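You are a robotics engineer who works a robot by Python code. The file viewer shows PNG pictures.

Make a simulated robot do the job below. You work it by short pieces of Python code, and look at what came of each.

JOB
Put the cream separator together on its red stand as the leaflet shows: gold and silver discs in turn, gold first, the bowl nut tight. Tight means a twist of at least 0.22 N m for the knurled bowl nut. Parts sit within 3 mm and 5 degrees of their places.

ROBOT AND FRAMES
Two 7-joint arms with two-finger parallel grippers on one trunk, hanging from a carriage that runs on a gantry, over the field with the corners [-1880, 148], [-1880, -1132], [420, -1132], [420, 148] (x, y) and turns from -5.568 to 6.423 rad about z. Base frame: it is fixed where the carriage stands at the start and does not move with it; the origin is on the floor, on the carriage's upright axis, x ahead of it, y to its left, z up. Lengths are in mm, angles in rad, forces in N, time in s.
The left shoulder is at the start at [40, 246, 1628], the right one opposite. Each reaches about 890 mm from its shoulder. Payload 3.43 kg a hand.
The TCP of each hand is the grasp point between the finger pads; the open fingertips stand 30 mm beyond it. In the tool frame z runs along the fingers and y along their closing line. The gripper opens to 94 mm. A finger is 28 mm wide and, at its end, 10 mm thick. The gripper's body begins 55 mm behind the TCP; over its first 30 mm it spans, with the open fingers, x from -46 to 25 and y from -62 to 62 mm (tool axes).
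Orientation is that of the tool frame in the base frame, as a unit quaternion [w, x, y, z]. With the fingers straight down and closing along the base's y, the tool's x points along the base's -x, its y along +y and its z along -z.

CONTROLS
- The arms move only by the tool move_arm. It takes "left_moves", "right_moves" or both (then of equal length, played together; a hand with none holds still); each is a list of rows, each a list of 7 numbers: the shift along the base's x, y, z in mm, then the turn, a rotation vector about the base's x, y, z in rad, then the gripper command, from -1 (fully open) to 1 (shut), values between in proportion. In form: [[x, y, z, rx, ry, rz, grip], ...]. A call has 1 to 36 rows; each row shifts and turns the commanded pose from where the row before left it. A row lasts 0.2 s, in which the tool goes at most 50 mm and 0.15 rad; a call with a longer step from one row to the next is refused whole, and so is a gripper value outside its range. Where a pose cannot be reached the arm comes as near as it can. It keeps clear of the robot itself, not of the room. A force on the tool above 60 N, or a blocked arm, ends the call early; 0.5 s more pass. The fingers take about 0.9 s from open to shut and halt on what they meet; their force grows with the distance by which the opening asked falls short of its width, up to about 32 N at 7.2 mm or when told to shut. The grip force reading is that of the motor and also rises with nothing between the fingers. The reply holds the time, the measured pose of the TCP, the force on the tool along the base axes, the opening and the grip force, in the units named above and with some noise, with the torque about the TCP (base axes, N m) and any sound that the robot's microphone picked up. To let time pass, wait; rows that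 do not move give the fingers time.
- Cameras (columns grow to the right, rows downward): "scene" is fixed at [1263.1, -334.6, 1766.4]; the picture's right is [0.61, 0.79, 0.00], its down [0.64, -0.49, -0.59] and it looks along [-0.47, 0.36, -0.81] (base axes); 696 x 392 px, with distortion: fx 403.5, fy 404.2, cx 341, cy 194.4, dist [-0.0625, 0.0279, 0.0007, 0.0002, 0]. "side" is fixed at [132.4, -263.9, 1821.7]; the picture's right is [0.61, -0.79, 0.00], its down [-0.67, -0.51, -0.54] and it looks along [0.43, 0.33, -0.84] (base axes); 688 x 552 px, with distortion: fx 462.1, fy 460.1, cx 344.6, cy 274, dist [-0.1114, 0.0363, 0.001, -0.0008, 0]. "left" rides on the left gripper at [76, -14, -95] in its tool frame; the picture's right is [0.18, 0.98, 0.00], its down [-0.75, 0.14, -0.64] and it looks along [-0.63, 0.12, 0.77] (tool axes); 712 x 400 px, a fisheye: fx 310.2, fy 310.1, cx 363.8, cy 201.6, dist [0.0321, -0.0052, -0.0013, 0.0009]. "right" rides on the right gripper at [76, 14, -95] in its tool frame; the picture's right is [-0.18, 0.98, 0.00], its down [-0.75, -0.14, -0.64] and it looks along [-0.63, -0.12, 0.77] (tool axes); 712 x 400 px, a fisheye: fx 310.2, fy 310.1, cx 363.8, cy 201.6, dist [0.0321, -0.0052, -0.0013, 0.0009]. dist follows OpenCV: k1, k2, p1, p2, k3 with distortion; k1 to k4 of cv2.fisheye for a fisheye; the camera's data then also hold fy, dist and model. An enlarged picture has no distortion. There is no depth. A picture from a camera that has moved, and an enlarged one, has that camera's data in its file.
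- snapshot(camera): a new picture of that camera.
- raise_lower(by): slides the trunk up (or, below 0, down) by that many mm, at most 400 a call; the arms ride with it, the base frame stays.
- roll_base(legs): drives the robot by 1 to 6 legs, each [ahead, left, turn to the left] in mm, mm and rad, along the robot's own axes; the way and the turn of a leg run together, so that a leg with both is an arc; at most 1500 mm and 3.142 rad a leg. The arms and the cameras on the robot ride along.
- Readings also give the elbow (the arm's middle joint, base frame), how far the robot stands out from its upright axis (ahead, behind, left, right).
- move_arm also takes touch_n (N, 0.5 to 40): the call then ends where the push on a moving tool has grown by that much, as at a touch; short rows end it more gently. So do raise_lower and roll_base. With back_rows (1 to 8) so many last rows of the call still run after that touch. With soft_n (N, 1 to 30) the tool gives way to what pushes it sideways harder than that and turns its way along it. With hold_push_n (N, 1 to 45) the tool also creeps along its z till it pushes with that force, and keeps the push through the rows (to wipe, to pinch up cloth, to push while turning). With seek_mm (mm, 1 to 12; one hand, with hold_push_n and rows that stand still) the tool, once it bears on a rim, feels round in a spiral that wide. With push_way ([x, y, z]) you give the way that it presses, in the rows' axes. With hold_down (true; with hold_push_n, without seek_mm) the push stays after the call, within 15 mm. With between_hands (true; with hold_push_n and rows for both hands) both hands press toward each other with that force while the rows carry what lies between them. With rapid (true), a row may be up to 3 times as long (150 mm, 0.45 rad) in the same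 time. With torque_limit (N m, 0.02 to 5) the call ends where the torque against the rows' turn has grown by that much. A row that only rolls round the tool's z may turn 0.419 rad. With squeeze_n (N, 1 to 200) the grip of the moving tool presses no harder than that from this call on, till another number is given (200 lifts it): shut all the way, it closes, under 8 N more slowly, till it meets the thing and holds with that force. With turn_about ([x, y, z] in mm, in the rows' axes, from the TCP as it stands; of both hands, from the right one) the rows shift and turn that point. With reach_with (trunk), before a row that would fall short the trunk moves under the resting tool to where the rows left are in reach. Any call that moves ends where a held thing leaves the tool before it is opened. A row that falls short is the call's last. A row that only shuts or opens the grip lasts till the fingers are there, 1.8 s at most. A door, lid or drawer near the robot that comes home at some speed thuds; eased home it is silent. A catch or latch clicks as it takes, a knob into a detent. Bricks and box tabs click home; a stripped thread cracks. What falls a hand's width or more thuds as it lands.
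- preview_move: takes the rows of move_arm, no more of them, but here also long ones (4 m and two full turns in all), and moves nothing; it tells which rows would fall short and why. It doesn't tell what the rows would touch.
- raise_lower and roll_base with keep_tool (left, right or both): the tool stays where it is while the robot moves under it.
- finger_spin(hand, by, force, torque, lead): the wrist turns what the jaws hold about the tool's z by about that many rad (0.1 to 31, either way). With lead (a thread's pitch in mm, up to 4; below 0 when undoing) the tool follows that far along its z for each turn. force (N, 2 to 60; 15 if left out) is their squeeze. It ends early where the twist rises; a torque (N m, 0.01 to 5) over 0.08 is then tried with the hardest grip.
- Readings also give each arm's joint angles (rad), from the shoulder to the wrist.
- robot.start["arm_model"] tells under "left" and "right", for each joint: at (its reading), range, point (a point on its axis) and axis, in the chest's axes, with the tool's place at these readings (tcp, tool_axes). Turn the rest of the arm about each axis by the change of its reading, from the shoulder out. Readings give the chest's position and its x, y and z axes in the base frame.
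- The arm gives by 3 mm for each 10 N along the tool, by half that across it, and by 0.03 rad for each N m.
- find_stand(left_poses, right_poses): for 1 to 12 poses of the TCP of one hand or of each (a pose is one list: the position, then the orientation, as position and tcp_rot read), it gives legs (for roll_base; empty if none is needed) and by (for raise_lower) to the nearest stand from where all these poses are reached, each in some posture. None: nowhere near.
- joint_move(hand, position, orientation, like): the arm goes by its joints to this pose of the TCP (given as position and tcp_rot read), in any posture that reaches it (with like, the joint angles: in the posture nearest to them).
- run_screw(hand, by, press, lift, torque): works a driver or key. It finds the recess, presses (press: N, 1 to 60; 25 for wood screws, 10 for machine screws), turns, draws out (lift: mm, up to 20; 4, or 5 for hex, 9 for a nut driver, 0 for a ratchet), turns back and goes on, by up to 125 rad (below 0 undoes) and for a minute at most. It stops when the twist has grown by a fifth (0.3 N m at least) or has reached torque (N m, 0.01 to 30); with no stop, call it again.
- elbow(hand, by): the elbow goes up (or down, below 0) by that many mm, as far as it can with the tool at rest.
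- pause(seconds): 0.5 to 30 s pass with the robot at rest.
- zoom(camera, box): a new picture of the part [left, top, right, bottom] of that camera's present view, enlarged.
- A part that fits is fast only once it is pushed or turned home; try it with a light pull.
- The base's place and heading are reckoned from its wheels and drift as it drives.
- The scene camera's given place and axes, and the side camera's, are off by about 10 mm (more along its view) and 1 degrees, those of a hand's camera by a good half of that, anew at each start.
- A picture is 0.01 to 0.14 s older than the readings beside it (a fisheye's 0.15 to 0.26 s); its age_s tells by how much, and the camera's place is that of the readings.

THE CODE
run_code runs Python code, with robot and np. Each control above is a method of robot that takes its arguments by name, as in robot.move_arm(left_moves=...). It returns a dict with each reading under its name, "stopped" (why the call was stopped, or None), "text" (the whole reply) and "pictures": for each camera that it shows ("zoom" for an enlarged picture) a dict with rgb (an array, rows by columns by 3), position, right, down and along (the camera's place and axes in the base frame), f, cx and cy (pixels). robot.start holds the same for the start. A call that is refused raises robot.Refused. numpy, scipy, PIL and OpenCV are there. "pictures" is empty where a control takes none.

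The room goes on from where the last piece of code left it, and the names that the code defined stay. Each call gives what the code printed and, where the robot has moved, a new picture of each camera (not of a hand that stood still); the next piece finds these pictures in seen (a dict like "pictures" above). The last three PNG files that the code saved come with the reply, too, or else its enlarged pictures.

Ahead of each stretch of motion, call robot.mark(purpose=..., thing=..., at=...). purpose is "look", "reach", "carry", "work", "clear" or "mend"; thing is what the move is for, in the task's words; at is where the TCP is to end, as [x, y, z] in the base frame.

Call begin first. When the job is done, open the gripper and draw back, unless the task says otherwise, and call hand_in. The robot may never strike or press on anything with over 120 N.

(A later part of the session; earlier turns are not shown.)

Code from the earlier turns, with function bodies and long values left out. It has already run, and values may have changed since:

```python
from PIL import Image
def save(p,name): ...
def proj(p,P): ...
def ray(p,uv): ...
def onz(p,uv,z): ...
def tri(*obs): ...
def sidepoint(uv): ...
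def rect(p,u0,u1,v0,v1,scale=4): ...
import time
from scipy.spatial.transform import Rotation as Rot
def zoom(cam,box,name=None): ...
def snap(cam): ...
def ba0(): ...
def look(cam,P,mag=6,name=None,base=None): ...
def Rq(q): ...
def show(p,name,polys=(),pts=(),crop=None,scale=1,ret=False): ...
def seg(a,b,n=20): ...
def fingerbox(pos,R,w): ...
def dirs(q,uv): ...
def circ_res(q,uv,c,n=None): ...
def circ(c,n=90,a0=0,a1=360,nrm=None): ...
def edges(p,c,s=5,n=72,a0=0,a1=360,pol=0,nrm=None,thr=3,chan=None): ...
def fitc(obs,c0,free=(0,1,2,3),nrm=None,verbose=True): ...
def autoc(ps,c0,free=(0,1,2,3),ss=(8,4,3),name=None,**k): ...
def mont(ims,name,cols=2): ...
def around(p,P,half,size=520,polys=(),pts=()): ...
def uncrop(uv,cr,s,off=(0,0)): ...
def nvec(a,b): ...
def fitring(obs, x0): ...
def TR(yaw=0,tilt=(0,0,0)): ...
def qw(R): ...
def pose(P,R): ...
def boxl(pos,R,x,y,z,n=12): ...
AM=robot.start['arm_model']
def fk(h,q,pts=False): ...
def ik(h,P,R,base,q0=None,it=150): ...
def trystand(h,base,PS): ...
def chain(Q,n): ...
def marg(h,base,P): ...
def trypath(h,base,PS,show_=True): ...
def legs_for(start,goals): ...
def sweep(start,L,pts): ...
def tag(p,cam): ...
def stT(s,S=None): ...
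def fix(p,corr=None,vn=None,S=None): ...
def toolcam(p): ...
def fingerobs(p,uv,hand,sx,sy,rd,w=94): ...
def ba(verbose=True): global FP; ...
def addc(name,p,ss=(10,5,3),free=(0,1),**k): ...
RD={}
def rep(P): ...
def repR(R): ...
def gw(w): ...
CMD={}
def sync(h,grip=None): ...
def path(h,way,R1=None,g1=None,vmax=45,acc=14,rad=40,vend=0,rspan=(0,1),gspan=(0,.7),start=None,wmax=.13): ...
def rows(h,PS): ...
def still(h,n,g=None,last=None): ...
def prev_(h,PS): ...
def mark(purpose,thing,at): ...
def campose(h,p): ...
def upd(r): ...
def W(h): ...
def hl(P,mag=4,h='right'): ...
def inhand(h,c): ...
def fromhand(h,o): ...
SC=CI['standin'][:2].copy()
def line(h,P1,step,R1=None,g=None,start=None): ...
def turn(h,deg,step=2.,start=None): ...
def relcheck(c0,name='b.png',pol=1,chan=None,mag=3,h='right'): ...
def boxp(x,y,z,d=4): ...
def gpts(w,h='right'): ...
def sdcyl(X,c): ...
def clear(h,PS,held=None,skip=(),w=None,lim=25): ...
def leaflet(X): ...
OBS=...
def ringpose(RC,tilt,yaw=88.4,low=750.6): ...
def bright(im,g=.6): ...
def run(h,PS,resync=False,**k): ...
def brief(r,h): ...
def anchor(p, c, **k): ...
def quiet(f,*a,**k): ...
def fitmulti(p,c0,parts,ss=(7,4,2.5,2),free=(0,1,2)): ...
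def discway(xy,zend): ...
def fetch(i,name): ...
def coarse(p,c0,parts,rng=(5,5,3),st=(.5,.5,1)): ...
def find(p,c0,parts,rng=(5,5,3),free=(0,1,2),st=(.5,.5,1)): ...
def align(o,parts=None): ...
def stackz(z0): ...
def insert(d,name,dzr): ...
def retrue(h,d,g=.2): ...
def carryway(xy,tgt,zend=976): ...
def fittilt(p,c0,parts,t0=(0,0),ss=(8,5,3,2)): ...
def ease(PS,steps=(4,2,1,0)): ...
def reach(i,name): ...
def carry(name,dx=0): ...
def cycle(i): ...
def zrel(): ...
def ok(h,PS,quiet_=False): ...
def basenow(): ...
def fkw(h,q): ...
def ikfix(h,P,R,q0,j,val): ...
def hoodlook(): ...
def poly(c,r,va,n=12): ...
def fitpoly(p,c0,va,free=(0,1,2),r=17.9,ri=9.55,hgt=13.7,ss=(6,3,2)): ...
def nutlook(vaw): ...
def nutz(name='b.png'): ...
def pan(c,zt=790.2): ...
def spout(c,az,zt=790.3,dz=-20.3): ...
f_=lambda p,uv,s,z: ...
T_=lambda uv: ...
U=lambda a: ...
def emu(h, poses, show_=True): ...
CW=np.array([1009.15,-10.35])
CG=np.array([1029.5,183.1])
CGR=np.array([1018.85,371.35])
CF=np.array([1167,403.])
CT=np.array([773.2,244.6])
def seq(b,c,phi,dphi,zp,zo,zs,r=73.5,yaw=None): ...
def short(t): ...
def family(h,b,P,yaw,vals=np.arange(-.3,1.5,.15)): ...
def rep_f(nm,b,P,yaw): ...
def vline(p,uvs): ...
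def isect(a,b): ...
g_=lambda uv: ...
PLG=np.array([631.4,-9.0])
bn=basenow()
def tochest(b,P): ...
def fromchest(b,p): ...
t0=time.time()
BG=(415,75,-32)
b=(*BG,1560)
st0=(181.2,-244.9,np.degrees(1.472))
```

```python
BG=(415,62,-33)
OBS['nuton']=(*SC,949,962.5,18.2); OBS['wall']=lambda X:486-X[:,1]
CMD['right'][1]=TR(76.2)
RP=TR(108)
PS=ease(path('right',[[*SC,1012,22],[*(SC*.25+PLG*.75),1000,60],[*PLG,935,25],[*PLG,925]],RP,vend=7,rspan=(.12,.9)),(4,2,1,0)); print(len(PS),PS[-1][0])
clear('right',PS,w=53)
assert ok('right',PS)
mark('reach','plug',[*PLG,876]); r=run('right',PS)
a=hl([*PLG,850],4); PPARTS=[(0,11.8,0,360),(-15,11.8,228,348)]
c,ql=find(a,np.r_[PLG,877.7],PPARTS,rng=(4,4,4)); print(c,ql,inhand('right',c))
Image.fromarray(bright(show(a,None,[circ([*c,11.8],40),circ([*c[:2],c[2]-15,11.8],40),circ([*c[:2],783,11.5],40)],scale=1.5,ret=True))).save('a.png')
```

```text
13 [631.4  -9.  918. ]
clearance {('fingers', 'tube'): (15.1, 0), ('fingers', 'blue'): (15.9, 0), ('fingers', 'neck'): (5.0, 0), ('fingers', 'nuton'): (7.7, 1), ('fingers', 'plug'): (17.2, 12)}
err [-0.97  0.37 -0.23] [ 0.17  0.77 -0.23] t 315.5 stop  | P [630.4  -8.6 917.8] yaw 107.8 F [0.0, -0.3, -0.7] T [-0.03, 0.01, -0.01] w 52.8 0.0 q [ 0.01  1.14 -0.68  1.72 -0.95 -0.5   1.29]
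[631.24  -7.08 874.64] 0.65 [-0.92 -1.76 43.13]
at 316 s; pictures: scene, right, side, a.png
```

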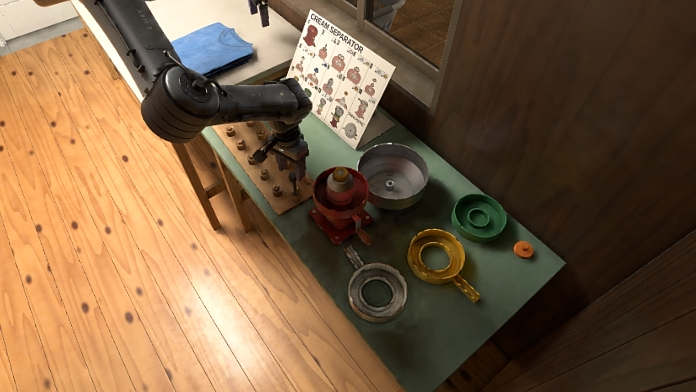

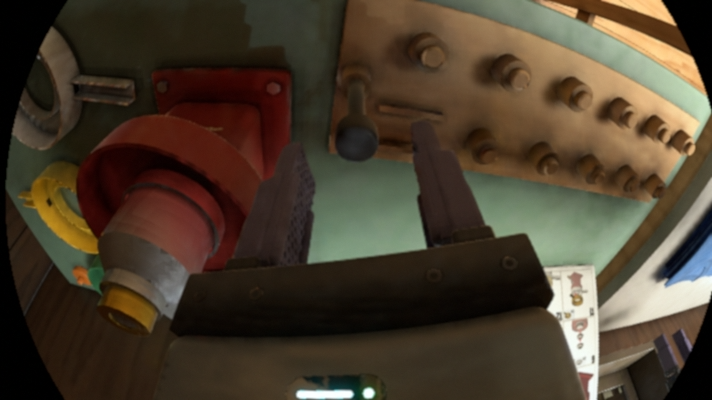

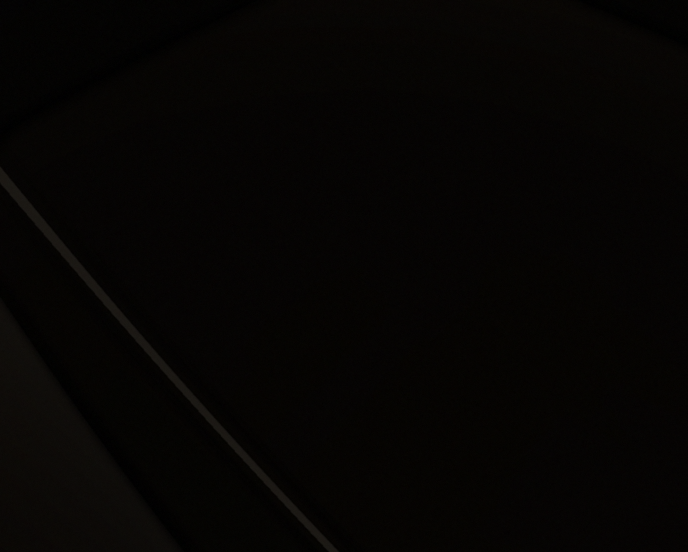

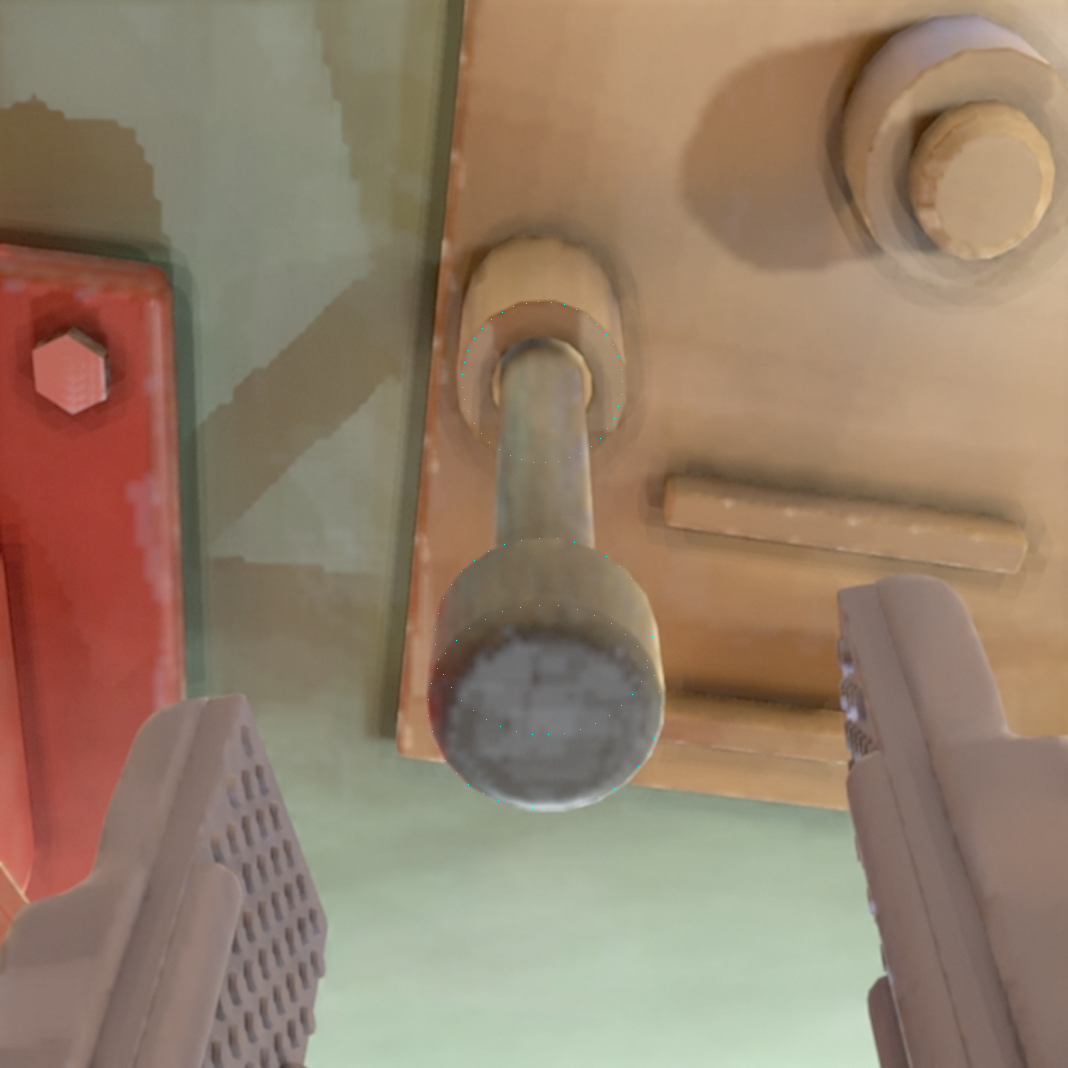

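```python
P=np.array([632.6,-7.9,876.])
PS=path('right',[[*P[:2],903,10],P],RP); PS+=still('right',1,1,PS[-1]); assert ok('right',PS)
r=run('right',PS,squeeze_n=20)
a=hl(fromhand('right',[0,0,40]),2.5); Image.fromarray(bright(a['rgb'])).save('a.png')
```

```text
err [-0.04 -0.08 -0.71] [ 0.32  0.89 -0.25] t 318.4 stop  | P [632.6  -8.  875.3] yaw 107.7 F [-0.1, -0.3, 0.6] T [-0.01, 0.0, 0.0] w 22.9 17.1 q [ 0.02  1.05 -0.72  1.57 -0.87 -0.5   1.17]
at 318 s; pictures: scene, right, side, a.png
```

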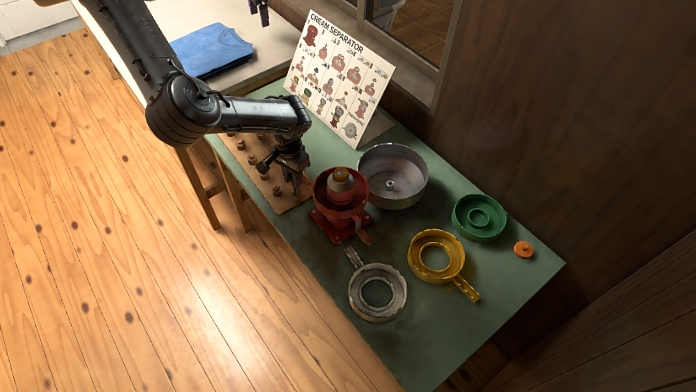

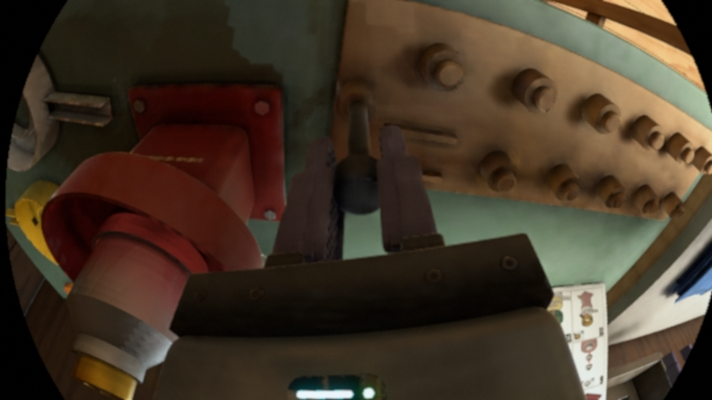

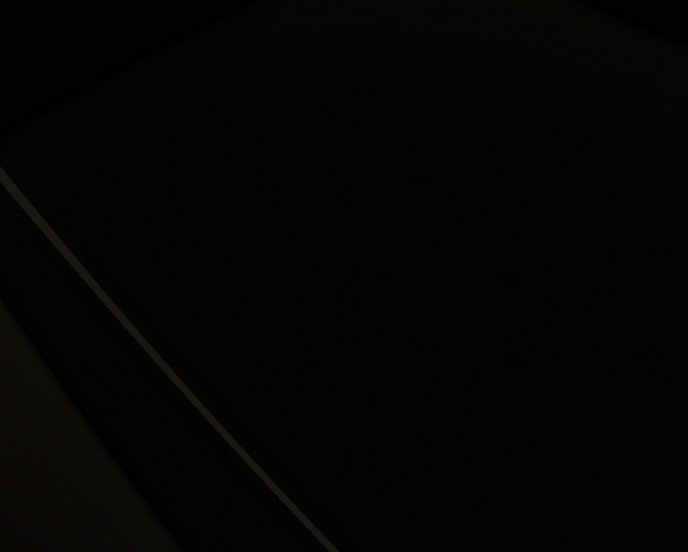

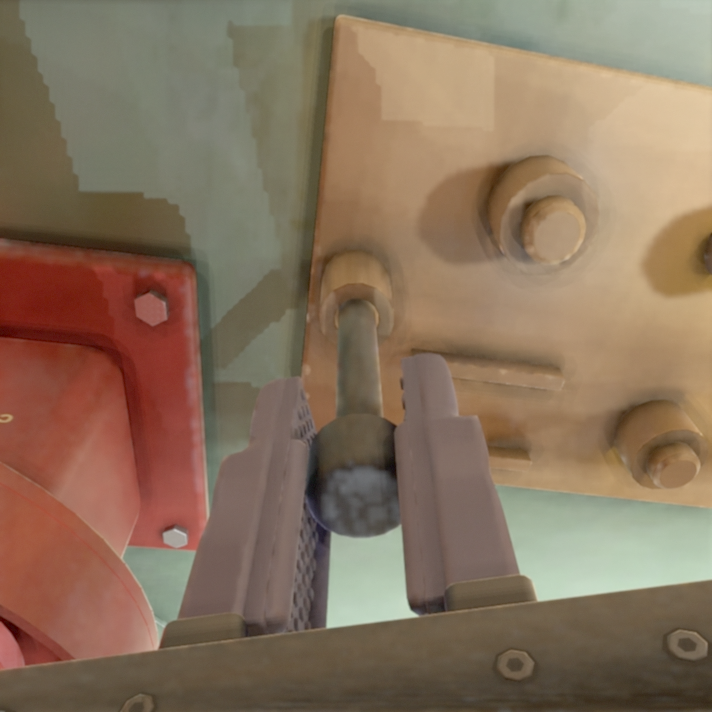

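```python
def pad(PS,n): return PS+[PS[-1]]*(n-len(PS))
def run2(PL_,PR_,**k):
    n=max(len(PL_),len(PR_)); PL_,PR_=pad(PL_,n),pad(PR_,n); kw=dict(left_moves=rows('left',PL_),right_moves=rows('right',PR_))
    t=robot.preview_move(**kw)['text']; assert 'every row is in reach' in t,t
    r=upd(robot.move_arm(**kw,**k))
    for h,PS in(('left',PL_),('right',PR_)):
        CMD[h]=list(PS[-1]); P,R=W(h); print(h,'err',(P-CMD[h][0]).round(2),((R*CMD[h][1].inv()).as_rotvec()*57.3).round(2),end=' ')
        if r['stopped']: sync(h)
        brief(r,h); print('  elbow',r[h+'_elbow'])
    return r
P0=CMD['right'][0]; bn=basenow()
PR_=path('right',[[*P0[:2],915,5],[*P0[:2],975]],RP,acc=8)
CMD['left'][1]=TR(84.2)
PL_=path('left',[fromchest(bn,[480,270,-412])],acc=10); print(len(PR_),len(PL_),PL_[-1][0])
mark('carry','plug',PR_[-1][0]); r=run2(PL_,PR_)
print(r['stands out'],r['chest position'])
a=hl(fromhand('right',[0,0,70]),4); b=look('scene',fromhand('right',[0,0,70]),6)
mont([bright(a['rgb']),bright(around(b,fromhand('right',[0,0,70]),70,712))],'a.png')
```

```text
7 8 [ -35.22  257.46 1079.2 ]
left err [-1.1  -0.74  0.11] [0.3  0.06 0.14] t 322.5 stop  | P [ -36.3  256.7 1079.3] yaw 84.3 F [-0.3, -0.2, -0.3] T [-0.04, -0.01, -0.02] w 94.0 0.1 q [ 1.11  0.79 -1.36  1.6  -1.46 -0.32  2.33]
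  elbow [-252.1, 72.8, 1382.5]
right err [0.58 0.97 0.35] [ 0.23  0.75 -0.25] t 322.5 stop  | P [633.2  -6.9 975.4] yaw 107.7 F [-0.2, 1.2, 0.5] T [0.01, 0.02, 0.0] w 22.9 17.0 q [ 0.01  1.26 -0.62  1.88 -1.05 -0.46  1.44]
  elbow [749.0, -240.5, 1371.7]
[556.0, 94.0, 543.0, 641.0] [183.8, -247.7, 1491.8]
crop scene (198, 43, 503, 348) 2.34
at 323 s; pictures: scene, right, left, side, a.png
```

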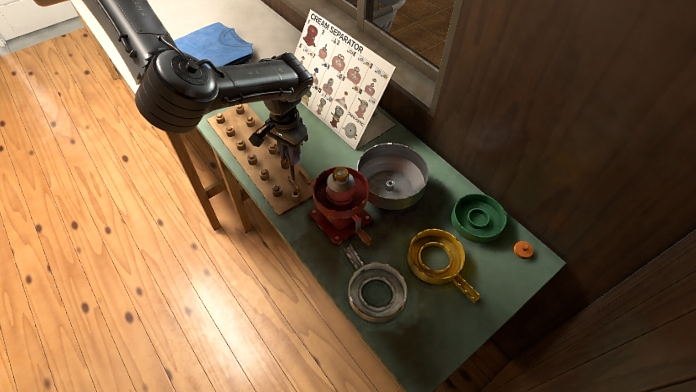

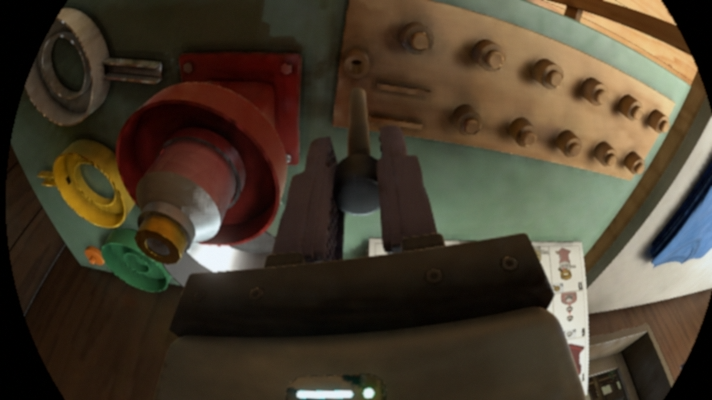

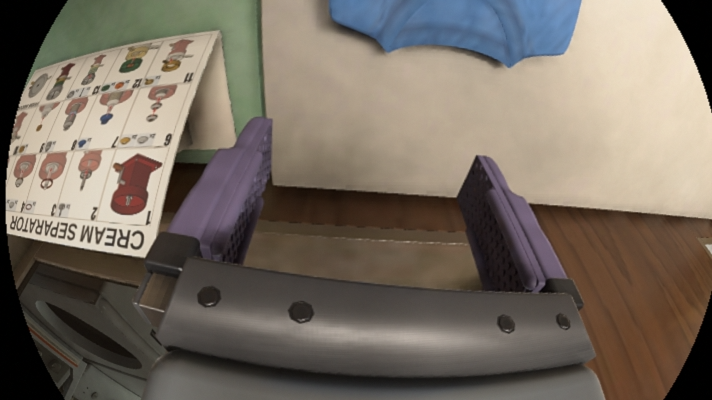

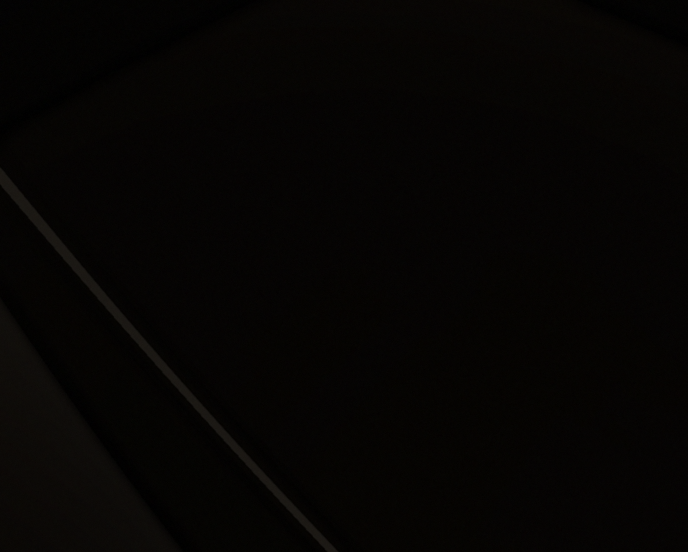

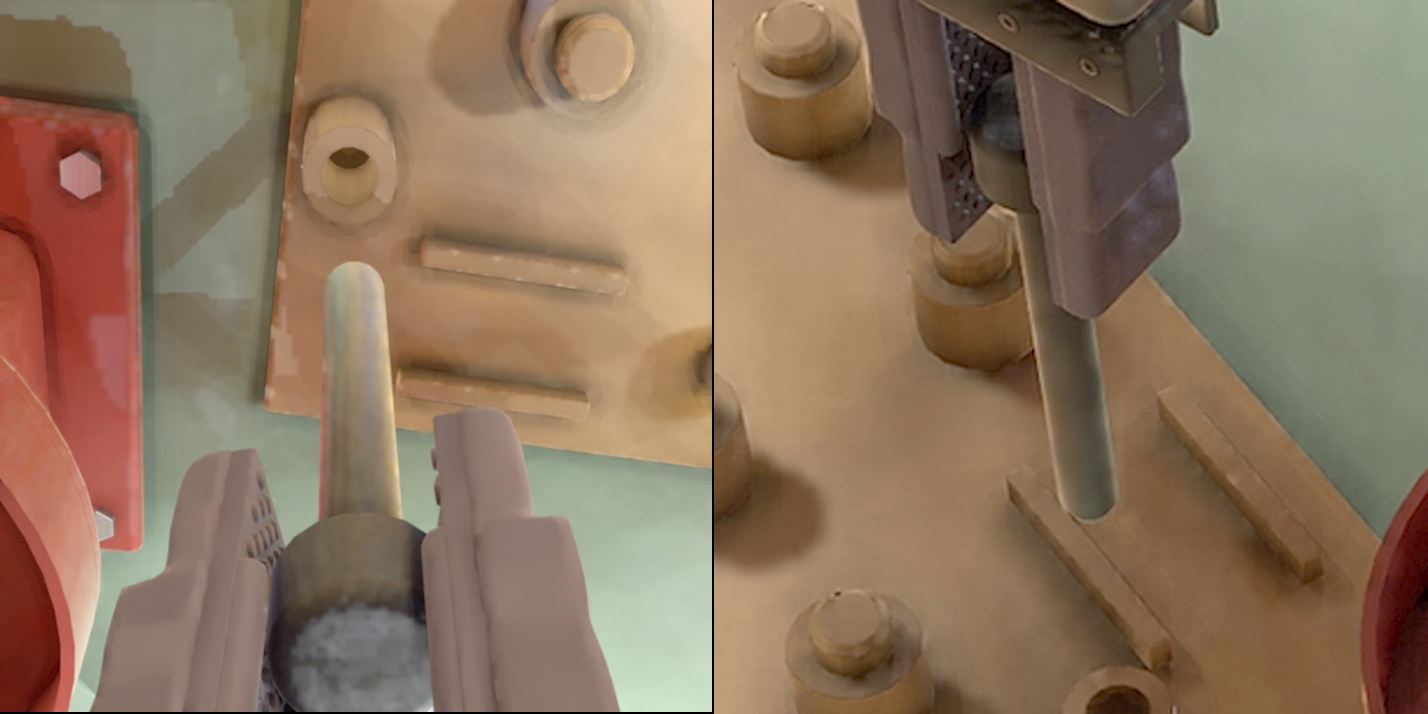

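```python
def simik(h,b,q,PS,sub=4,it=6,lam=1e-3,pull=0,qn=None):
    Rb=Rot.from_euler('z',b[2],degrees=True); o=np.array([b[0],b[1],b[3]]); lo_,hi_=np.array(AM[h]['range']).T; q=np.array(q,float); out=[]
    p,Rt=fk(h,q); prev=(Rb.apply(p)+o,Rb*Rot.from_matrix(Rt)); qn=np.array(AM[h]['at']) if qn is None else qn
    for P,R,*_ in PS:
        for s in np.arange(1,sub+1)/sub:
            Pc=Rb.inv().apply(prev[0]+(np.array(P)-prev[0])*s-o); Rc=(Rb.inv()*Rot.from_rotvec((R*prev[1].inv()).as_rotvec()*s)*prev[1]).as_matrix()
            for k in range(it):
                p,Rt,J=fk(h,q,True); e=np.r_[(Pc-p)/1000,Rot.from_matrix(Rc@Rt.T).as_rotvec()*.3]
                Jm=np.array([np.r_[np.cross(a,p-o_)/1000,a*.3] for o_,a in J]).T; Ji=Jm.T@np.linalg.inv(Jm@Jm.T+lam**2*np.eye(6))
                dq=Ji@e+(np.eye(7)-Ji@Jm)@((qn-q)*pull); dq*=min(1,.2/max(np.abs(dq).max(),1e-9)); q=np.clip(q+dq,lo_+.005,hi_-.005)
        prev=(np.array(P),R); p,Rt,J=fk(h,q,True); out.append((q.copy(),Rb.apply(J[3][0])+o,np.linalg.norm(Pc-p)))
    return out
ql0=[0.284,0.023,0.089,1.248,0.094,-1.532,-0.185]
for pull in(0,.02):
    o=simik('left',bn,ql0,PL_,pull=pull); print(pull,[ (x[0].round(2).tolist()) for x in o[1::2]],o[-1][1].round())
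    q=[0.232,1.164,-0.559,1.388,-1.192,-0.325,1.62]
    for P in([760,63,1010],[631.4,-9,918],[632.6,-8,876],[632.6,-8,975]):
        q=simik('right',bn,q,[[P,RP if P[0]<700 else TR(80)]],sub=8,pull=pull)[-1][0]; print('   ',q.round(2))
```

```text
0 [[0.26, 0.02, 0.08, 1.33, 0.1, -1.59, -0.18], [0.21, 0.03, 0.04, 1.53, 0.11, -1.75, -0.16], [0.19, 0.04, 0.01, 1.71, 0.12, -1.9, -0.13], [0.19, 0.05, 0.0, 1.76, 0.12, -1.95, -0.12]] [ -63.  -88. 1164.]
    [ 0.25  1.21 -0.55  1.46 -1.25 -0.32  1.62]
    [ 0.03  1.14 -0.71  1.72 -0.96 -0.52  1.3 ]
    [ 0.04  1.06 -0.75  1.58 -0.87 -0.52  1.19]
    [ 0.04  1.26 -0.66  1.89 -1.06 -0.48  1.45]
0.02 [[0.26, 0.02, 0.08, 1.33, 0.1, -1.59, -0.18], [0.21, 0.03, 0.04, 1.53, 0.12, -1.75, -0.16], [0.19, 0.04, 0.01, 1.71, 0.12, -1.9, -0.13], [0.19, 0.04, 0.01, 1.76, 0.11, -1.95, -0.11]] [ -62.  -88. 1164.]
    [ 0.07  0.96 -0.04  1.39 -1.46 -0.6   1.47]
    [-0.28  0.61  0.14  1.65 -1.34 -0.93  0.9 ]
    [-0.27  0.36  0.32  1.53 -1.15 -1.11  0.44]
    [ 0.05 -0.28  1.06  1.87 -1.17 -1.76 -0.33]
at 323 s; pictures: none, as the robot has not moved
```

```python
def maxy(b,P):
    S=fromchest(b,[40,246.2,0]); Wr=np.array(P,float)+[0,0,190]; d=np.linalg.norm(Wr-S); u=(Wr-S)/d; l1,l2=340.,362.
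    a=(d*d+l1*l1-l2*l2)/(2*d); r=np.sqrt(max(l1*l1-a*a,0)); return S[1]+u[1]*a+r*np.sqrt(1-u[1]**2),d
def simseq(q,L,h='left'):
    lo_,hi_=np.array(AM[h]['range']).T
    for nm,b,P,yaw in L:
        o=simik(h,b,q,[[np.array(P,float),TR(yaw)]],sub=12,it=4)[-1]; q=o[0]
        print('%-12s'%nm,np.round(P).astype(int),q.round(2),'el',o[1].round().astype(int),'m %.2f'%np.minimum(q-lo_,hi_-q).min(),'err %.0f'%o[2],'maxy %.0f d %.0f'%maxy(b,P))
    return q
BG=(415,20,-31); b=(*BG,1460)
def pp(nm,b,c,phi,dphi,zp,zo,zs,sg):
    A=c+73.5*U(phi); B=SC+73.5*U(phi+dphi); y=phi+sg*90; y=(y+180)%360-180
    return [(nm+' above',b,[*A,850],y),(nm+' pick',b,[*A,zp],y),(nm+' up',b,[*A,950],y),(nm+' over',b,[*B,zo],y+dphi),(nm+' set',b,[*B,zs],y+dphi),(nm+' off',b,[*B,zs+50],y+dphi)]
qL=np.array(RD['left_joint angles']); print(fromchest((*BG,1491.8),[480,270,-412]))
for sg in(1,-1):
    print('elbow out, sg',sg); simseq(qL,pp('white',b,CW,235,28,793,1012,932,sg)+pp('gold',b,CG,285,-20,793,1012,967,sg))
    print('elbow down'); simseq(AM['left']['at'],pp('white',b,CW,235,28,793,1012,932,sg)+pp('gold',b,CG,285,-20,793,1012,967,sg))
```

```text
[ 965.5     4.22 1079.8 ]
elbow out, sg 1
white above  [967 -71 850] [ 0.94  0.33 -1.54  0.8  -1.02 -0.29  1.87] el [ 847  141 1267] m 0.45 err 0 maxy 206 d 639
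white pick   [967 -71 793] [ 0.89  0.03 -1.73  0.22 -0.87  0.01  1.74] el [ 790   59 1243] m 0.18 err 0 maxy 158 d 678
white up     [967 -71 950] [ 1.02  0.5  -1.4   1.17 -1.27 -0.39  2.07] el [ 876  186 1301] m 0.19 err 0 maxy 250 d 578
white over   [ 751  -10 1012] [ 0.91  0.66 -1.45  2.08 -1.46 -0.61  3.  ] el [ 867  248 1287] m 0.00 err 24 maxy 352 d 382
white set    [751 -10 932] [ 0.64  0.63 -1.31  1.85 -1.41 -0.78  3.  ] el [ 822  268 1232] m 0.00 err 0 maxy 345 d 440
white off    [751 -10 982] [ 0.77  0.64 -1.35  1.99 -1.46 -0.7   3.  ] el [ 845  258 1257] m 0.00 err 21 maxy 351 d 403
gold above   [1049  112  850] [ 0.81  0.65 -1.27  0.79 -1.01 -0.27  2.34] el [ 854  255 1269] m 0.46 err 0 maxy 306 d 640
gold pick    [1049  112  793] [ 0.85  0.31 -1.58  0.15 -0.86  0.11  2.26] el [ 829  146 1241] m 0.12 err 0 maxy 252 d 679
gold up      [1049  112  950] [ 2.14  0.35 -2.56  1.75 -0.19  0.66 -2.7 ] el [ 873  147 1613] m 0.00 err 423 maxy 359 d 579
gold over    [ 753  -10 1012] [ 1.79  0.24 -2.56  2.15 -0.63 -0.26 -2.59] el [ 893   94 1506] m 0.00 err 5 maxy 352 d 383
gold set     [753 -10 967] [ 1.64  0.25 -2.56  2.04 -0.63 -0.31 -2.67] el [ 897   97 1458] m 0.00 err 1 maxy 349 d 415
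gold off     [ 753  -10 1017] [ 1.77  0.28 -2.52  2.16 -0.69 -0.27 -2.61] el [ 898  108 1501] m 0.04 err 0 maxy 352 d 380
elbow down
white above  [967 -71 850] [ 0.32 -0.05 -0.07  1.03  0.13 -1.35 -0.12] el [ 682  124 1148] m 0.35 err 0 maxy 206 d 639
white pick   [967 -71 793] [ 0.42 -0.06 -0.03  0.71  0.1  -1.13 -0.11] el [ 708  106 1164] m 0.34 err 0 maxy 158 d 678
white up     [967 -71 950] [ 0.27 -0.02 -0.12  1.39  0.17 -1.65 -0.12] el [ 673  141 1142] m 0.35 err 0 maxy 250 d 578
white over   [ 751  -10 1012] [-0.2   0.28 -0.55  2.17  0.43 -1.88  0.6 ] el [ 582  296 1131] m 0.13 err 0 maxy 352 d 382
white set    [751 -10 932] [-0.27  0.18 -0.49  1.96  0.44 -1.64  0.49] el [ 547  283 1129] m 0.36 err 0 maxy 345 d 440
white off    [751 -10 982] [-0.23  0.25 -0.53  2.09  0.44 -1.79  0.56] el [ 569  294 1130] m 0.22 err 0 maxy 351 d 403
gold above   [1049  112  850] [ 0.34  0.05  0.35  1.01  0.33 -1.33  0.13] el [ 710  161 1151] m 0.45 err 0 maxy 306 d 640
gold pick    [1049  112  793] [ 0.45  0.08  0.41  0.68  0.25 -1.11  0.17] el [ 742  155 1168] m 0.48 err 0 maxy 252 d 679
gold up      [1049  112  950] [ 0.27  0.1   0.23  1.36  0.42 -1.65  0.14] el [ 699  184 1144] m 0.35 err 0 maxy 359 d 579
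gold over    [ 753  -10 1012] [-0.2   0.27 -0.54  2.16  0.42 -1.88  0.63] el [ 581  294 1130] m 0.13 err 0 maxy 352 d 383
gold set     [753 -10 967] [-0.24  0.23 -0.51  2.05  0.43 -1.75  0.58] el [ 562  290 1129] m 0.26 err 0 maxy 349 d 415
gold off     [ 753  -10 1017] [-0.19  0.27 -0.54  2.17  0.42 -1.89  0.64] el [ 583  294 1130] m 0.11 err 0 maxy 352 d 380
elbow out, sg -1
white above  [967 -71 850] [ 0.32 -0.05 -0.07  1.04  0.13 -1.35  3.  ] el [ 682  124 1148] m 0.00 err 0 maxy 206 d 639
white pick   [967 -71 793] [ 0.42 -0.07 -0.02  0.71  0.13 -1.13  3.  ] el [ 707  103 1165] m 0.00 err 0 maxy 158 d 678
white up     [967 -71 950] [ 0.27 -0.02 -0.13  1.38  0.22 -1.65  2.98] el [ 674  140 1142] m 0.02 err 0 maxy 250 d 578
white over   [ 751  -10 1012] [ 0.31  0.57 -1.23  2.08  1.42 -2.    3.  ] el [ 744  293 1176] m 0.00 err 11 maxy 352 d 382
white set    [751 -10 932] [ 0.01  0.32 -0.9   1.84  1.46 -1.78  3.  ] el [ 638  271 1131] m 0.00 err 0 maxy 345 d 440
white off    [751 -10 982] [ 0.25  0.52 -1.2   1.99  1.46 -1.99  3.  ] el [ 724  287 1164] m 0.00 err 0 maxy 351 d 403
gold above   [1049  112  850] [ 0.52 -0.06  0.59  0.86  0.87 -1.14  2.63] el [ 738  109 1178] m 0.34 err 0 maxy 306 d 640
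gold pick    [1049  112  793] [ 0.6   0.01  0.7   0.54  0.63 -0.92  2.81] el [ 768  123 1193] m 0.20 err 0 maxy 252 d 679
gold up      [1049  112  950] [ 0.46  0.08  0.16  1.1   1.41 -1.57  2.36] el [ 745  145 1172] m 0.06 err 0 maxy 359 d 579
gold over    [ 753  -10 1012] [ 0.34  0.58 -1.27  2.07  1.46 -2.    3.  ] el [ 753  291 1181] m 0.00 err 15 maxy 352 d 383
gold set     [753 -10 967] [ 0.19  0.47 -1.12  1.94  1.46 -1.95  3.  ] el [ 705  284 1154] m 0.00 err 1 maxy 349 d 415
gold off     [ 753  -10 1017] [ 0.43  0.59 -1.36  2.08  1.46 -2.    3.  ] el [ 772  283 1192] m 0.00 err 22 maxy 352 d 380
elbow down
white above  [967 -71 850] [ 0.6  -0.37  0.58  0.78  1.04 -0.87  1.81] el [ 695   15 1208] m 0.03 err 0 maxy 206 d 639
white pick   [967 -71 793] [ 0.67 -0.25  0.65  0.42  0.78 -0.71  2.07] el [ 736   37 1215] m 0.15 err 0 maxy 158 d 678
white up     [967 -71 950] [ 0.6  -0.4   0.4   1.06  1.46 -1.02  1.43] el [ 689    3 1215] m 0.00 err 13 maxy 250 d 578
white over   [ 751  -10 1012] [ 0.17 -0.4  -0.17  2.36  1.46  0.21  1.06] el [ 578   51 1160] m 0.00 err 408 maxy 352 d 382
white set    [751 -10 932] [-0.04 -0.4   0.08  1.88  1.46 -0.78  1.51] el [ 527   90 1146] m 0.00 err 189 maxy 345 d 440
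white off    [751 -10 982] [ 0.11 -0.4   0.04  2.12  1.46 -0.36  1.14] el [ 566   66 1152] m 0.00 err 322 maxy 351 d 403
gold above   [1049  112  850] [ 0.69 -0.12  0.94  0.78  1.04 -0.85  2.26] el [ 766   80 1210] m 0.29 err 0 maxy 306 d 640
gold pick    [1049  112  793] [ 0.72  0.03  0.99  0.4   0.78 -0.69  2.52] el [ 797  119 1218] m 0.36 err 0 maxy 252 d 679
gold up      [1049  112  950] [ 0.72 -0.17  0.8   1.06  1.46 -0.97  1.87] el [ 764   58 1221] m 0.00 err 7 maxy 359 d 579
gold over    [ 753  -10 1012] [ 0.22 -0.4  -0.14  2.51  1.46  0.39  1.05] el [ 590   45 1163] m 0.00 err 450 maxy 352 d 383
gold set     [753 -10 967] [ 0.   -0.4  -0.02  2.02  1.46 -0.55  1.38] el [ 535   82 1148] m 0.00 err 240 maxy 349 d 415
gold off     [ 753  -10 1017] [ 0.11 -0.4  -0.14  2.2   1.46 -0.13  1.16] el [ 563   61 1155] m 0.00 err 329 maxy 352 d 380
at 323 s; pictures: none, as the robot has not moved
```

```python
for b in [(415,30,-32,1492),(415,30,-32,1535)]:
    print(b); simseq(AM['left']['at'],pp('white',b,CW,125,28,793,1010,932,-1)+pp('gold',b,CG,160,-20,793,1010,967,-1)+pp('green',b,CGR,180,-35,793,1014,1002,-1))
```

```text
(415, 30, -32, 1492)
white above  [967  50 850] [ 0.22 -0.12  0.26  1.11  0.57 -1.25  0.39] el [ 650  135 1170] m 0.28 err 0 maxy 297 d 619
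white pick   [967  50 793] [ 0.32 -0.11  0.38  0.82  0.43 -1.04  0.46] el [ 679  125 1180] m 0.29 err 0 maxy 250 d 661
white up     [967  50 950] [ 0.14  0.03 -0.01  1.46  0.78 -1.61  0.39] el [ 650  183 1161] m 0.40 err 0 maxy 346 d 550
white over   [ 694   96 1010] [-0.39  0.57 -0.75  2.29  1.12 -1.69  1.44] el [ 589  405 1208] m 0.22 err 0 maxy 452 d 336
white set    [694  96 932] [-0.57  0.04 -0.36  2.03  1.07 -1.39  0.92] el [ 448  304 1190] m 0.39 err 0 maxy 435 d 406
white off    [694  96 982] [-0.43  0.44 -0.68  2.19  1.21 -1.61  1.24] el [ 554  383 1196] m 0.25 err 0 maxy 447 d 361
gold above   [960 208 850] [ 0.17 -0.12  0.66  1.25  0.68 -1.25  0.48] el [ 638  156 1163] m 0.28 err 0 maxy 402 d 591
gold pick    [960 208 793] [ 0.26 -0.1   0.8   1.    0.52 -1.06  0.54] el [ 664  152 1169] m 0.30 err 0 maxy 362 d 636
gold up      [960 208 950] [ 0.02  0.06  0.31  1.57  0.96 -1.64  0.51] el [ 626  225 1155] m 0.37 err 0 maxy 449 d 519
gold over    [ 703  110 1010] [-0.51  0.47 -0.56  2.3   0.97 -1.66  1.17] el [ 544  404 1210] m 0.21 err 0 maxy 463 d 335
gold set     [703 110 967] [-0.57  0.25 -0.43  2.16  0.99 -1.53  0.93] el [ 487  360 1197] m 0.35 err 0 maxy 454 d 373
gold off     [ 703  110 1017] [-0.5   0.5  -0.58  2.32  0.97 -1.68  1.2 ] el [ 553  409 1212] m 0.19 err 0 maxy 464 d 329
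green above  [945 371 850] [ 0.27  0.    1.12  1.18  0.75 -1.21  0.31] el [ 684  187 1170] m 0.40 err 0 maxy 466 d 602
green pick   [945 371 793] [ 0.33  0.06  1.25  0.92  0.58 -1.01  0.39] el [ 708  198 1177] m 0.47 err 0 maxy 426 d 645
green up     [945 371 950] [ 0.05  0.11  0.73  1.49  1.11 -1.63  0.29] el [ 644  247 1159] m 0.36 err 0 maxy 510 d 531
green over   [ 699  105 1014] [-0.48  0.52 -0.62  2.31  0.99 -1.68  1.31] el [ 560  408 1211] m 0.20 err 0 maxy 460 d 332
green set    [ 699  105 1002] [-0.5   0.47 -0.59  2.27  1.01 -1.64  1.25] el [ 546  400 1207] m 0.24 err 0 maxy 458 d 342
green off    [ 699  105 1052] [-0.43  0.63 -0.67  2.43  0.93 -1.77  1.48] el [ 596  425 1223] m 0.09 err 0 maxy 464 d 299
(415, 30, -32, 1535)
white above  [967  50 850] [ 0.3  -0.13  0.37  0.9   0.49 -1.09  0.41] el [ 670  124 1221] m 0.28 err 0 maxy 264 d 651
white pick   [967  50 793] [ 0.48 -0.03  0.44  0.4   0.32 -0.8   0.55] el [ 735  125 1247] m 0.37 err 0 maxy 184 d 695
white up     [967  50 950] [ 0.18 -0.07  0.12  1.31  0.77 -1.44  0.3 ] el [ 645  153 1207] m 0.33 err 0 maxy 328 d 578
white over   [ 694   96 1010] [-0.41  0.37 -0.67  2.12  1.39 -1.58  1.03] el [ 544  364 1230] m 0.08 err 0 maxy 444 d 374
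white set    [694  96 932] [-0.58 -0.28 -0.08  1.9   0.86 -1.2   0.74] el [ 401  217 1245] m 0.12 err 0 maxy 422 d 445
white off    [694  96 982] [-0.52  0.04 -0.4   2.03  1.34 -1.41  0.69] el [ 460  295 1226] m 0.13 err 0 maxy 437 d 400
gold above   [960 208 850] [ 0.19 -0.09  0.71  1.09  0.47 -1.14  0.66] el [ 649  163 1207] m 0.31 err 0 maxy 373 d 625
gold pick    [960 208 793] [ 0.29 -0.    0.79  0.75  0.35 -0.92  0.73] el [ 690  173 1216] m 0.40 err 0 maxy 316 d 671
gold up      [960 208 950] [ 0.05 -0.04  0.46  1.48  0.7  -1.48  0.62] el [ 618  194 1198] m 0.36 err 0 maxy 432 d 549
gold over    [ 703  110 1010] [-0.59  0.24 -0.4   2.17  0.91 -1.53  0.99] el [ 480  360 1243] m 0.34 err 0 maxy 454 d 373
gold set     [703 110 967] [-0.62 -0.01 -0.23  2.04  0.8  -1.38  0.82] el [ 429  299 1241] m 0.39 err 0 maxy 443 d 412
gold off     [ 703  110 1017] [-0.58  0.28 -0.43  2.19  0.93 -1.55  1.01] el [ 491  369 1244] m 0.32 err 0 maxy 456 d 367
green above  [945 371 850] [ 0.23  0.04  1.12  1.03  0.46 -1.13  0.6 ] el [ 680  206 1210] m 0.45 err 0 maxy 437 d 635
green pick   [945 371 793] [ 0.29  0.18  1.19  0.65  0.33 -0.89  0.68] el [ 716  236 1224] m 0.58 err 0 maxy 377 d 680
green up     [945 371 950] [ 0.09  0.02  0.89  1.42  0.67 -1.47  0.56] el [ 638  217 1200] m 0.42 err 0 maxy 494 d 560
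green over   [ 699  105 1014] [-0.57  0.28 -0.45  2.18  0.9  -1.54  1.14] el [ 491  369 1243] m 0.33 err 0 maxy 451 d 370
green set    [ 699  105 1002] [-0.59  0.21 -0.4   2.15  0.89 -1.5   1.08] el [ 475  354 1241] m 0.37 err 0 maxy 449 d 380
green off    [ 699  105 1052] [-0.53  0.46 -0.55  2.3   0.9  -1.65  1.32] el [ 538  403 1253] m 0.21 err 0 maxy 459 d 336
at 323 s; pictures: none, as the robot has not moved
```

```python
def pp2(nm,bx,zl,zh,c,phi,dphi,zp,zo,zs,r=73.5,yaw=None):
    A=c+r*U(phi); B=SC+r*U(phi+dphi); y=phi-90 if yaw is None else yaw; lo_=(*bx,zl); hi_=(*bx,zh); dz=zh-zl
    return [(nm+' above',hi_,[*A,850+dz],y),(nm+' pick',lo_,[*A,zp],y),(nm+' up',hi_,[*(A*.6+B*.4),max(zo,zp+dz)],y+dphi/2),(nm+' over',hi_,[*B,zo],y+dphi),(nm+' set',hi_,[*B,zs],y+dphi),(nm+' off',hi_,[*B,zs+45],y+dphi)]
def simseq(q,L,h='left'):
    lo_,hi_=np.array(AM[h]['range']).T
    for nm,b,P,yaw in L:
        o=simik(h,b,q,[[np.array(P,float),TR(yaw)]],sub=12,it=4)[-1]; q=o[0]
        print('%-12s'%nm,np.round(P).astype(int),q.round(2),'el',o[1].round().astype(int),'m %.2f'%np.minimum(q-lo_,hi_-q).min(),'err %.0f'%o[2],'maxy %.0f d %.0f'%maxy(b,P))
    return q
bx=(415,30,-30)
ALL=pp2('white',bx,1492,1622,CW,100,28,793,1010,932)+pp2('gold',bx,1492,1622,CG,130,-20,793,1010,967)+pp2('green',bx,1480,1622,CGR,0,-10,792,1014,1001,r=0,yaw=20)+pp2('float',bx,1280,1622,CF,0,0,794,1045,1012,r=0,yaw=10)+pp2('tank',bx,1622,1622,CT,0,0,794,1052,1038,r=0,yaw=10)
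simseq(AM['left']['at'],ALL)
```

```text
white above  [996  62 980] [ 0.29 -0.05  0.23  1.    0.36 -1.26  0.15] el [ 677  153 1306] m 0.35 err 0 maxy 285 d 640
white pick   [996  62 793] [ 0.41 -0.02  0.3   0.64  0.26 -1.02  0.2 ] el [ 716  144 1194] m 0.38 err 0 maxy 227 d 682
white up     [ 884   86 1010] [-0.08 -0.11  0.09  1.52  0.64 -1.4   0.22] el [ 560  191 1284] m 0.29 err 0 maxy 374 d 542
white over   [ 714  121 1010] [-0.53 -0.29  0.02  1.87  0.76 -1.22  0.3 ] el [ 405  210 1326] m 0.12 err 0 maxy 435 d 457
white set    [714 121 932] [-0.42 -0.39  0.25  1.59  0.46 -1.02  0.39] el [ 423  170 1321] m 0.01 err 0 maxy 401 d 530
white off    [714 121 977] [-0.49 -0.36  0.13  1.76  0.61 -1.13  0.33] el [ 408  186 1327] m 0.04 err 0 maxy 422 d 487
gold above   [982 239 980] [ 0.15 -0.    0.6   1.2   0.34 -1.31  0.3 ] el [ 647  199 1291] m 0.40 err 0 maxy 404 d 610
gold pick    [982 239 793] [ 0.23  0.03  0.67  0.92  0.27 -1.1   0.32] el [ 676  198 1169] m 0.43 err 0 maxy 359 d 653
gold up      [ 883  196 1010] [-0.16 -0.13  0.41  1.62  0.39 -1.41  0.24] el [ 535  207 1284] m 0.27 err 0 maxy 443 d 525
gold over    [ 735  132 1010] [-0.54 -0.17  0.02  1.87  0.51 -1.3   0.28] el [ 420  247 1319] m 0.23 err 0 maxy 440 d 461
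gold set     [735 132 967] [-0.48 -0.24  0.12  1.72  0.4  -1.18  0.27] el [ 426  220 1315] m 0.16 err 0 maxy 422 d 501
gold off     [ 735  132 1012] [-0.54 -0.16  0.02  1.88  0.51 -1.3   0.28] el [ 420  248 1319] m 0.24 err 0 maxy 441 d 459
green above  [1019  371  992] [ 0.21  0.21  0.83  1.    0.06 -1.3  -0.03] el [ 698  260 1308] m 0.62 err 0 maxy 431 d 644
green pick   [1019  371  792] [ 0.31  0.31  0.82  0.63  0.05 -1.06 -0.03] el [ 735  273 1185] m 0.60 err 0 maxy 370 d 685
green up     [ 915  248 1014] [-0.09 -0.09  0.58  1.56  0.18 -1.44  0.03] el [ 564  215 1282] m 0.32 err 0 maxy 458 d 541
green over   [ 760   63 1014] [-0.38 -0.02 -0.2   1.78  0.52 -1.38  0.37] el [ 481  261 1297] m 0.38 err 0 maxy 388 d 485
green set    [ 760   63 1001] [-0.38 -0.05 -0.18  1.73  0.49 -1.34  0.36] el [ 478  252 1296] m 0.35 err 0 maxy 383 d 496
green off    [ 760   63 1046] [-0.39  0.06 -0.28  1.88  0.57 -1.48  0.4 ] el [ 491  283 1297] m 0.46 err 0 maxy 398 d 458
float above  [1167  403 1192] [ 0.6   0.53  0.63  0.82  0.17 -1.6  -0.27] el [ 823  294 1402] m 0.41 err 0 maxy 417 d 666
float pick   [1167  403  794] [ 0.65  0.55  0.63  0.58  0.14 -1.41 -0.25] el [ 833  295 1073] m 0.55 err 0 maxy 378 d 688
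float up     [1004  267 1136] [ 0.08  0.12  0.52  1.62  0.33 -1.76 -0.15] el [ 647  244 1291] m 0.24 err 0 maxy 476 d 525
float over   [ 760   63 1045] [-0.39  0.06 -0.27  1.88  0.56 -1.47  0.41] el [ 491  283 1297] m 0.46 err 0 maxy 398 d 459
float set    [ 760   63 1012] [-0.38 -0.02 -0.2   1.77  0.51 -1.37  0.38] el [ 481  260 1297] m 0.38 err 0 maxy 387 d 487
float off    [ 760   63 1057] [-0.39  0.09 -0.3   1.92  0.58 -1.51  0.43] el [ 496  291 1298] m 0.49 err 0 maxy 401 d 449
tank above   [773 245 850] [-0.25 -0.13  0.56  1.18 -0.04 -0.9   0.15] el [ 509  228 1288] m 0.27 err 0 maxy 402 d 616
tank pick    [773 245 794] [-0.1  -0.04  0.57  0.8  -0.03 -0.69  0.15] el [ 567  231 1282] m 0.36 err 0 maxy 340 d 669
tank up      [ 768  172 1052] [-0.53 -0.14  0.18  2.    0.26 -1.45  0.22] el [ 426  258 1317] m 0.26 err 0 maxy 475 d 430
tank over    [ 760   63 1052] [-0.4   0.08 -0.26  1.91  0.43 -1.49  0.54] el [ 491  291 1299] m 0.48 err 0 maxy 400 d 453
tank set     [ 760   63 1038] [-0.4   0.05 -0.24  1.86  0.42 -1.45  0.52] el [ 488  283 1298] m 0.45 err 0 maxy 395 d 465
tank off     [ 760   63 1083] [-0.4   0.14 -0.3   2.    0.46 -1.58  0.58] el [ 502  308 1300] m 0.42 err 0 maxy 408 d 427
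at 323 s; pictures: none, as the robot has not moved
```

```python
bx=(415,30,-30)
ALL=pp2('white',bx,1470,1590,CW,218,28,793,1010,932,yaw=-52)+pp2('gold',bx,1470,1590,CG,262,-20,793,1010,967,yaw=-8)+pp2('green',bx,1470,1622,CGR,0,-10,792,1014,1001,r=0,yaw=10)
simseq(AM['left']['at'],ALL)
print('elbow out'); simseq(qL,ALL[:12])
b=(*bx,1491.8); Pa=np.r_[CW+73.5*U(218),880]
qd=simik('left',b,AM['left']['at'],[[Pa,TR(-52)]],sub=12)[-1][0]; print(qd)
for s in np.linspace(0,1,7):
    q=qL*(1-s)+qd*s; p,Rt,J=fk('left',q,True); print(fromchest(b,p).round(),fromchest(b,J[3][0]).round(),Rt[:,2].round(2))
pre=[(bn,[*PLG,975],108)]
bb=(*bx,1628); yw=108-bn[2]+bx[2]
print(tochest(bb,[*SC,1225]).round(),emu('right',pre+[(bb,fromchest(bb,[330,-100,-405]),yw+20),(bb,[*SC,1225],yw+40),(bb,[*SC,1118],yw+40)],False))
```

```text
white above  [951 -56 970] [ 0.29 -0.03 -0.11  1.05  0.   -1.34 -0.28] el [ 674  148 1274] m 0.37 err 0 maxy 222 d 637
white pick   [951 -56 793] [ 0.39 -0.04 -0.1   0.72  0.   -1.12 -0.27] el [ 701  129 1169] m 0.36 err 0 maxy 173 d 677
white up     [ 863  -35 1010] [-0.   -0.01 -0.23  1.52  0.2  -1.51 -0.11] el [ 593  199 1251] m 0.39 err 0 maxy 293 d 550
white over   [ 730   -4 1010] [-0.29  0.12 -0.5   1.81  0.44 -1.49  0.18] el [ 525  282 1258] m 0.52 err 0 maxy 343 d 478
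white set    [730  -4 932] [-0.28 -0.   -0.38  1.54  0.34 -1.26  0.14] el [ 510  246 1256] m 0.40 err 0 maxy 317 d 544
white off    [730  -4 977] [-0.3   0.07 -0.45  1.7   0.41 -1.39  0.15] el [ 515  267 1258] m 0.47 err 0 maxy 334 d 505
gold above   [1019  110  970] [ 0.26  0.04  0.28  1.09  0.15 -1.35 -0.05] el [ 683  185 1270] m 0.44 err 0 maxy 321 d 630
gold pick    [1019  110  793] [ 0.35  0.06  0.31  0.78  0.12 -1.13 -0.04] el [ 712  177 1163] m 0.46 err 0 maxy 271 d 670
gold up      [ 902   65 1010] [-0.07 -0.01  0.04  1.59  0.21 -1.52 -0.05] el [ 577  217 1250] m 0.39 err 0 maxy 366 d 534
gold over    [ 725   -2 1010] [-0.31  0.14 -0.49  1.83  0.35 -1.49  0.2 ] el [ 523  288 1260] m 0.52 err 0 maxy 345 d 475
gold set     [725  -2 967] [-0.3   0.08 -0.44  1.68  0.31 -1.37  0.17] el [ 514  271 1258] m 0.48 err 0 maxy 333 d 511
gold off     [ 725   -2 1012] [-0.31  0.14 -0.5   1.83  0.35 -1.49  0.2 ] el [ 524  289 1260] m 0.51 err 0 maxy 346 d 474
green above  [1019  371 1002] [ 0.21  0.2   0.83  1.05  0.09 -1.34 -0.24] el [ 695  257 1306] m 0.60 err 0 maxy 438 d 637
green pick   [1019  371  792] [ 0.29  0.28  0.83  0.71  0.07 -1.11 -0.23] el [ 727  268 1170] m 0.68 err 0 maxy 384 d 678
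green up     [ 915  248 1014] [-0.08 -0.09  0.58  1.56  0.21 -1.44 -0.18] el [ 564  213 1282] m 0.31 err 0 maxy 458 d 541
green over   [ 760   63 1014] [-0.38 -0.03 -0.2   1.77  0.55 -1.38  0.16] el [ 480  258 1296] m 0.37 err 0 maxy 388 d 485
green set    [ 760   63 1001] [-0.38 -0.06 -0.17  1.73  0.53 -1.34  0.15] el [ 477  249 1296] m 0.34 err 0 maxy 383 d 496
green off    [ 760   63 1046] [-0.38  0.06 -0.28  1.88  0.61 -1.48  0.19] el [ 492  282 1297] m 0.46 err 0 maxy 398 d 458
elbow out
white above  [951 -56 970] [ 0.94  0.32 -1.6   0.83 -0.99 -0.28  1.62] el [ 843  157 1394] m 0.48 err 0 maxy 222 d 637
white pick   [951 -56 793] [ 0.87  0.07 -1.67  0.32 -0.86 -0.09  1.44] el [ 792   89 1248] m 0.28 err 0 maxy 173 d 677
white up     [ 863  -35 1010] [ 0.84  0.53 -1.47  1.38 -1.13 -0.54  2.12] el [ 845  231 1386] m 0.34 err 0 maxy 293 d 550
white over   [ 730   -4 1010] [ 0.66  0.58 -1.48  1.72 -1.18 -0.79  2.62] el [ 813  267 1353] m 0.29 err 0 maxy 343 d 478
white set    [730  -4 932] [ 0.6   0.51 -1.57  1.47 -0.88 -0.74  2.36] el [ 794  254 1333] m 0.59 err 0 maxy 317 d 544
white off    [730  -4 977] [ 0.63  0.55 -1.51  1.62 -1.05 -0.78  2.5 ] el [ 805  264 1345] m 0.42 err 0 maxy 334 d 505
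gold above   [1019  110  970] [ 0.83  0.65 -1.4   0.9  -0.96 -0.25  2.08] el [ 851  273 1400] m 0.50 err 0 maxy 321 d 630
gold pick    [1019  110  793] [ 0.8   0.45 -1.46  0.51 -0.85 -0.11  1.93] el [ 832  211 1250] m 0.47 err 0 maxy 271 d 670
gold up      [ 902   65 1010] [ 0.77  0.78 -1.4   1.48 -1.06 -0.5   2.3 ] el [ 842  317 1404] m 0.40 err 0 maxy 366 d 534
gold over    [ 725   -2 1010] [ 0.67  0.58 -1.5   1.74 -1.17 -0.79  2.57] el [ 815  267 1355] m 0.30 err 0 maxy 345 d 475
gold set     [725  -2 967] [ 0.63  0.55 -1.55  1.6  -1.   -0.78  2.41] el [ 804  262 1344] m 0.47 err 0 maxy 333 d 511
gold off     [ 725   -2 1012] [ 0.67  0.58 -1.5   1.74 -1.18 -0.79  2.57] el [ 815  267 1355] m 0.29 err 0 maxy 346 d 474
[ 0.28 -0.03 -0.11  1.09  0.   -1.36 -0.27]
[ 963.   24. 1079.] [ 887.  296. 1383.] [ 0.  0. -1.]
[ 986.  -92. 1082.] [ 876.  260. 1341.] [ 0.27 -0.17 -0.95]
[1013. -170. 1096.] [ 853.  230. 1299.] [ 0.47 -0.24 -0.85]
[1045. -197. 1092.] [ 820.  203. 1259.] [ 0.58 -0.19 -0.79]
[1062. -176. 1051.] [ 778.  182. 1223.] [ 0.56 -0.06 -0.83]
[1038. -121.  973.] [ 728.  164. 1195.] [ 0.35  0.03 -0.94]
[951. -56. 880.] [ 672.  150. 1175.] [ 0.  0. -1.]
[ 282.  201. -403.] every row is in reach
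at 323 s; pictures: scene, side
```

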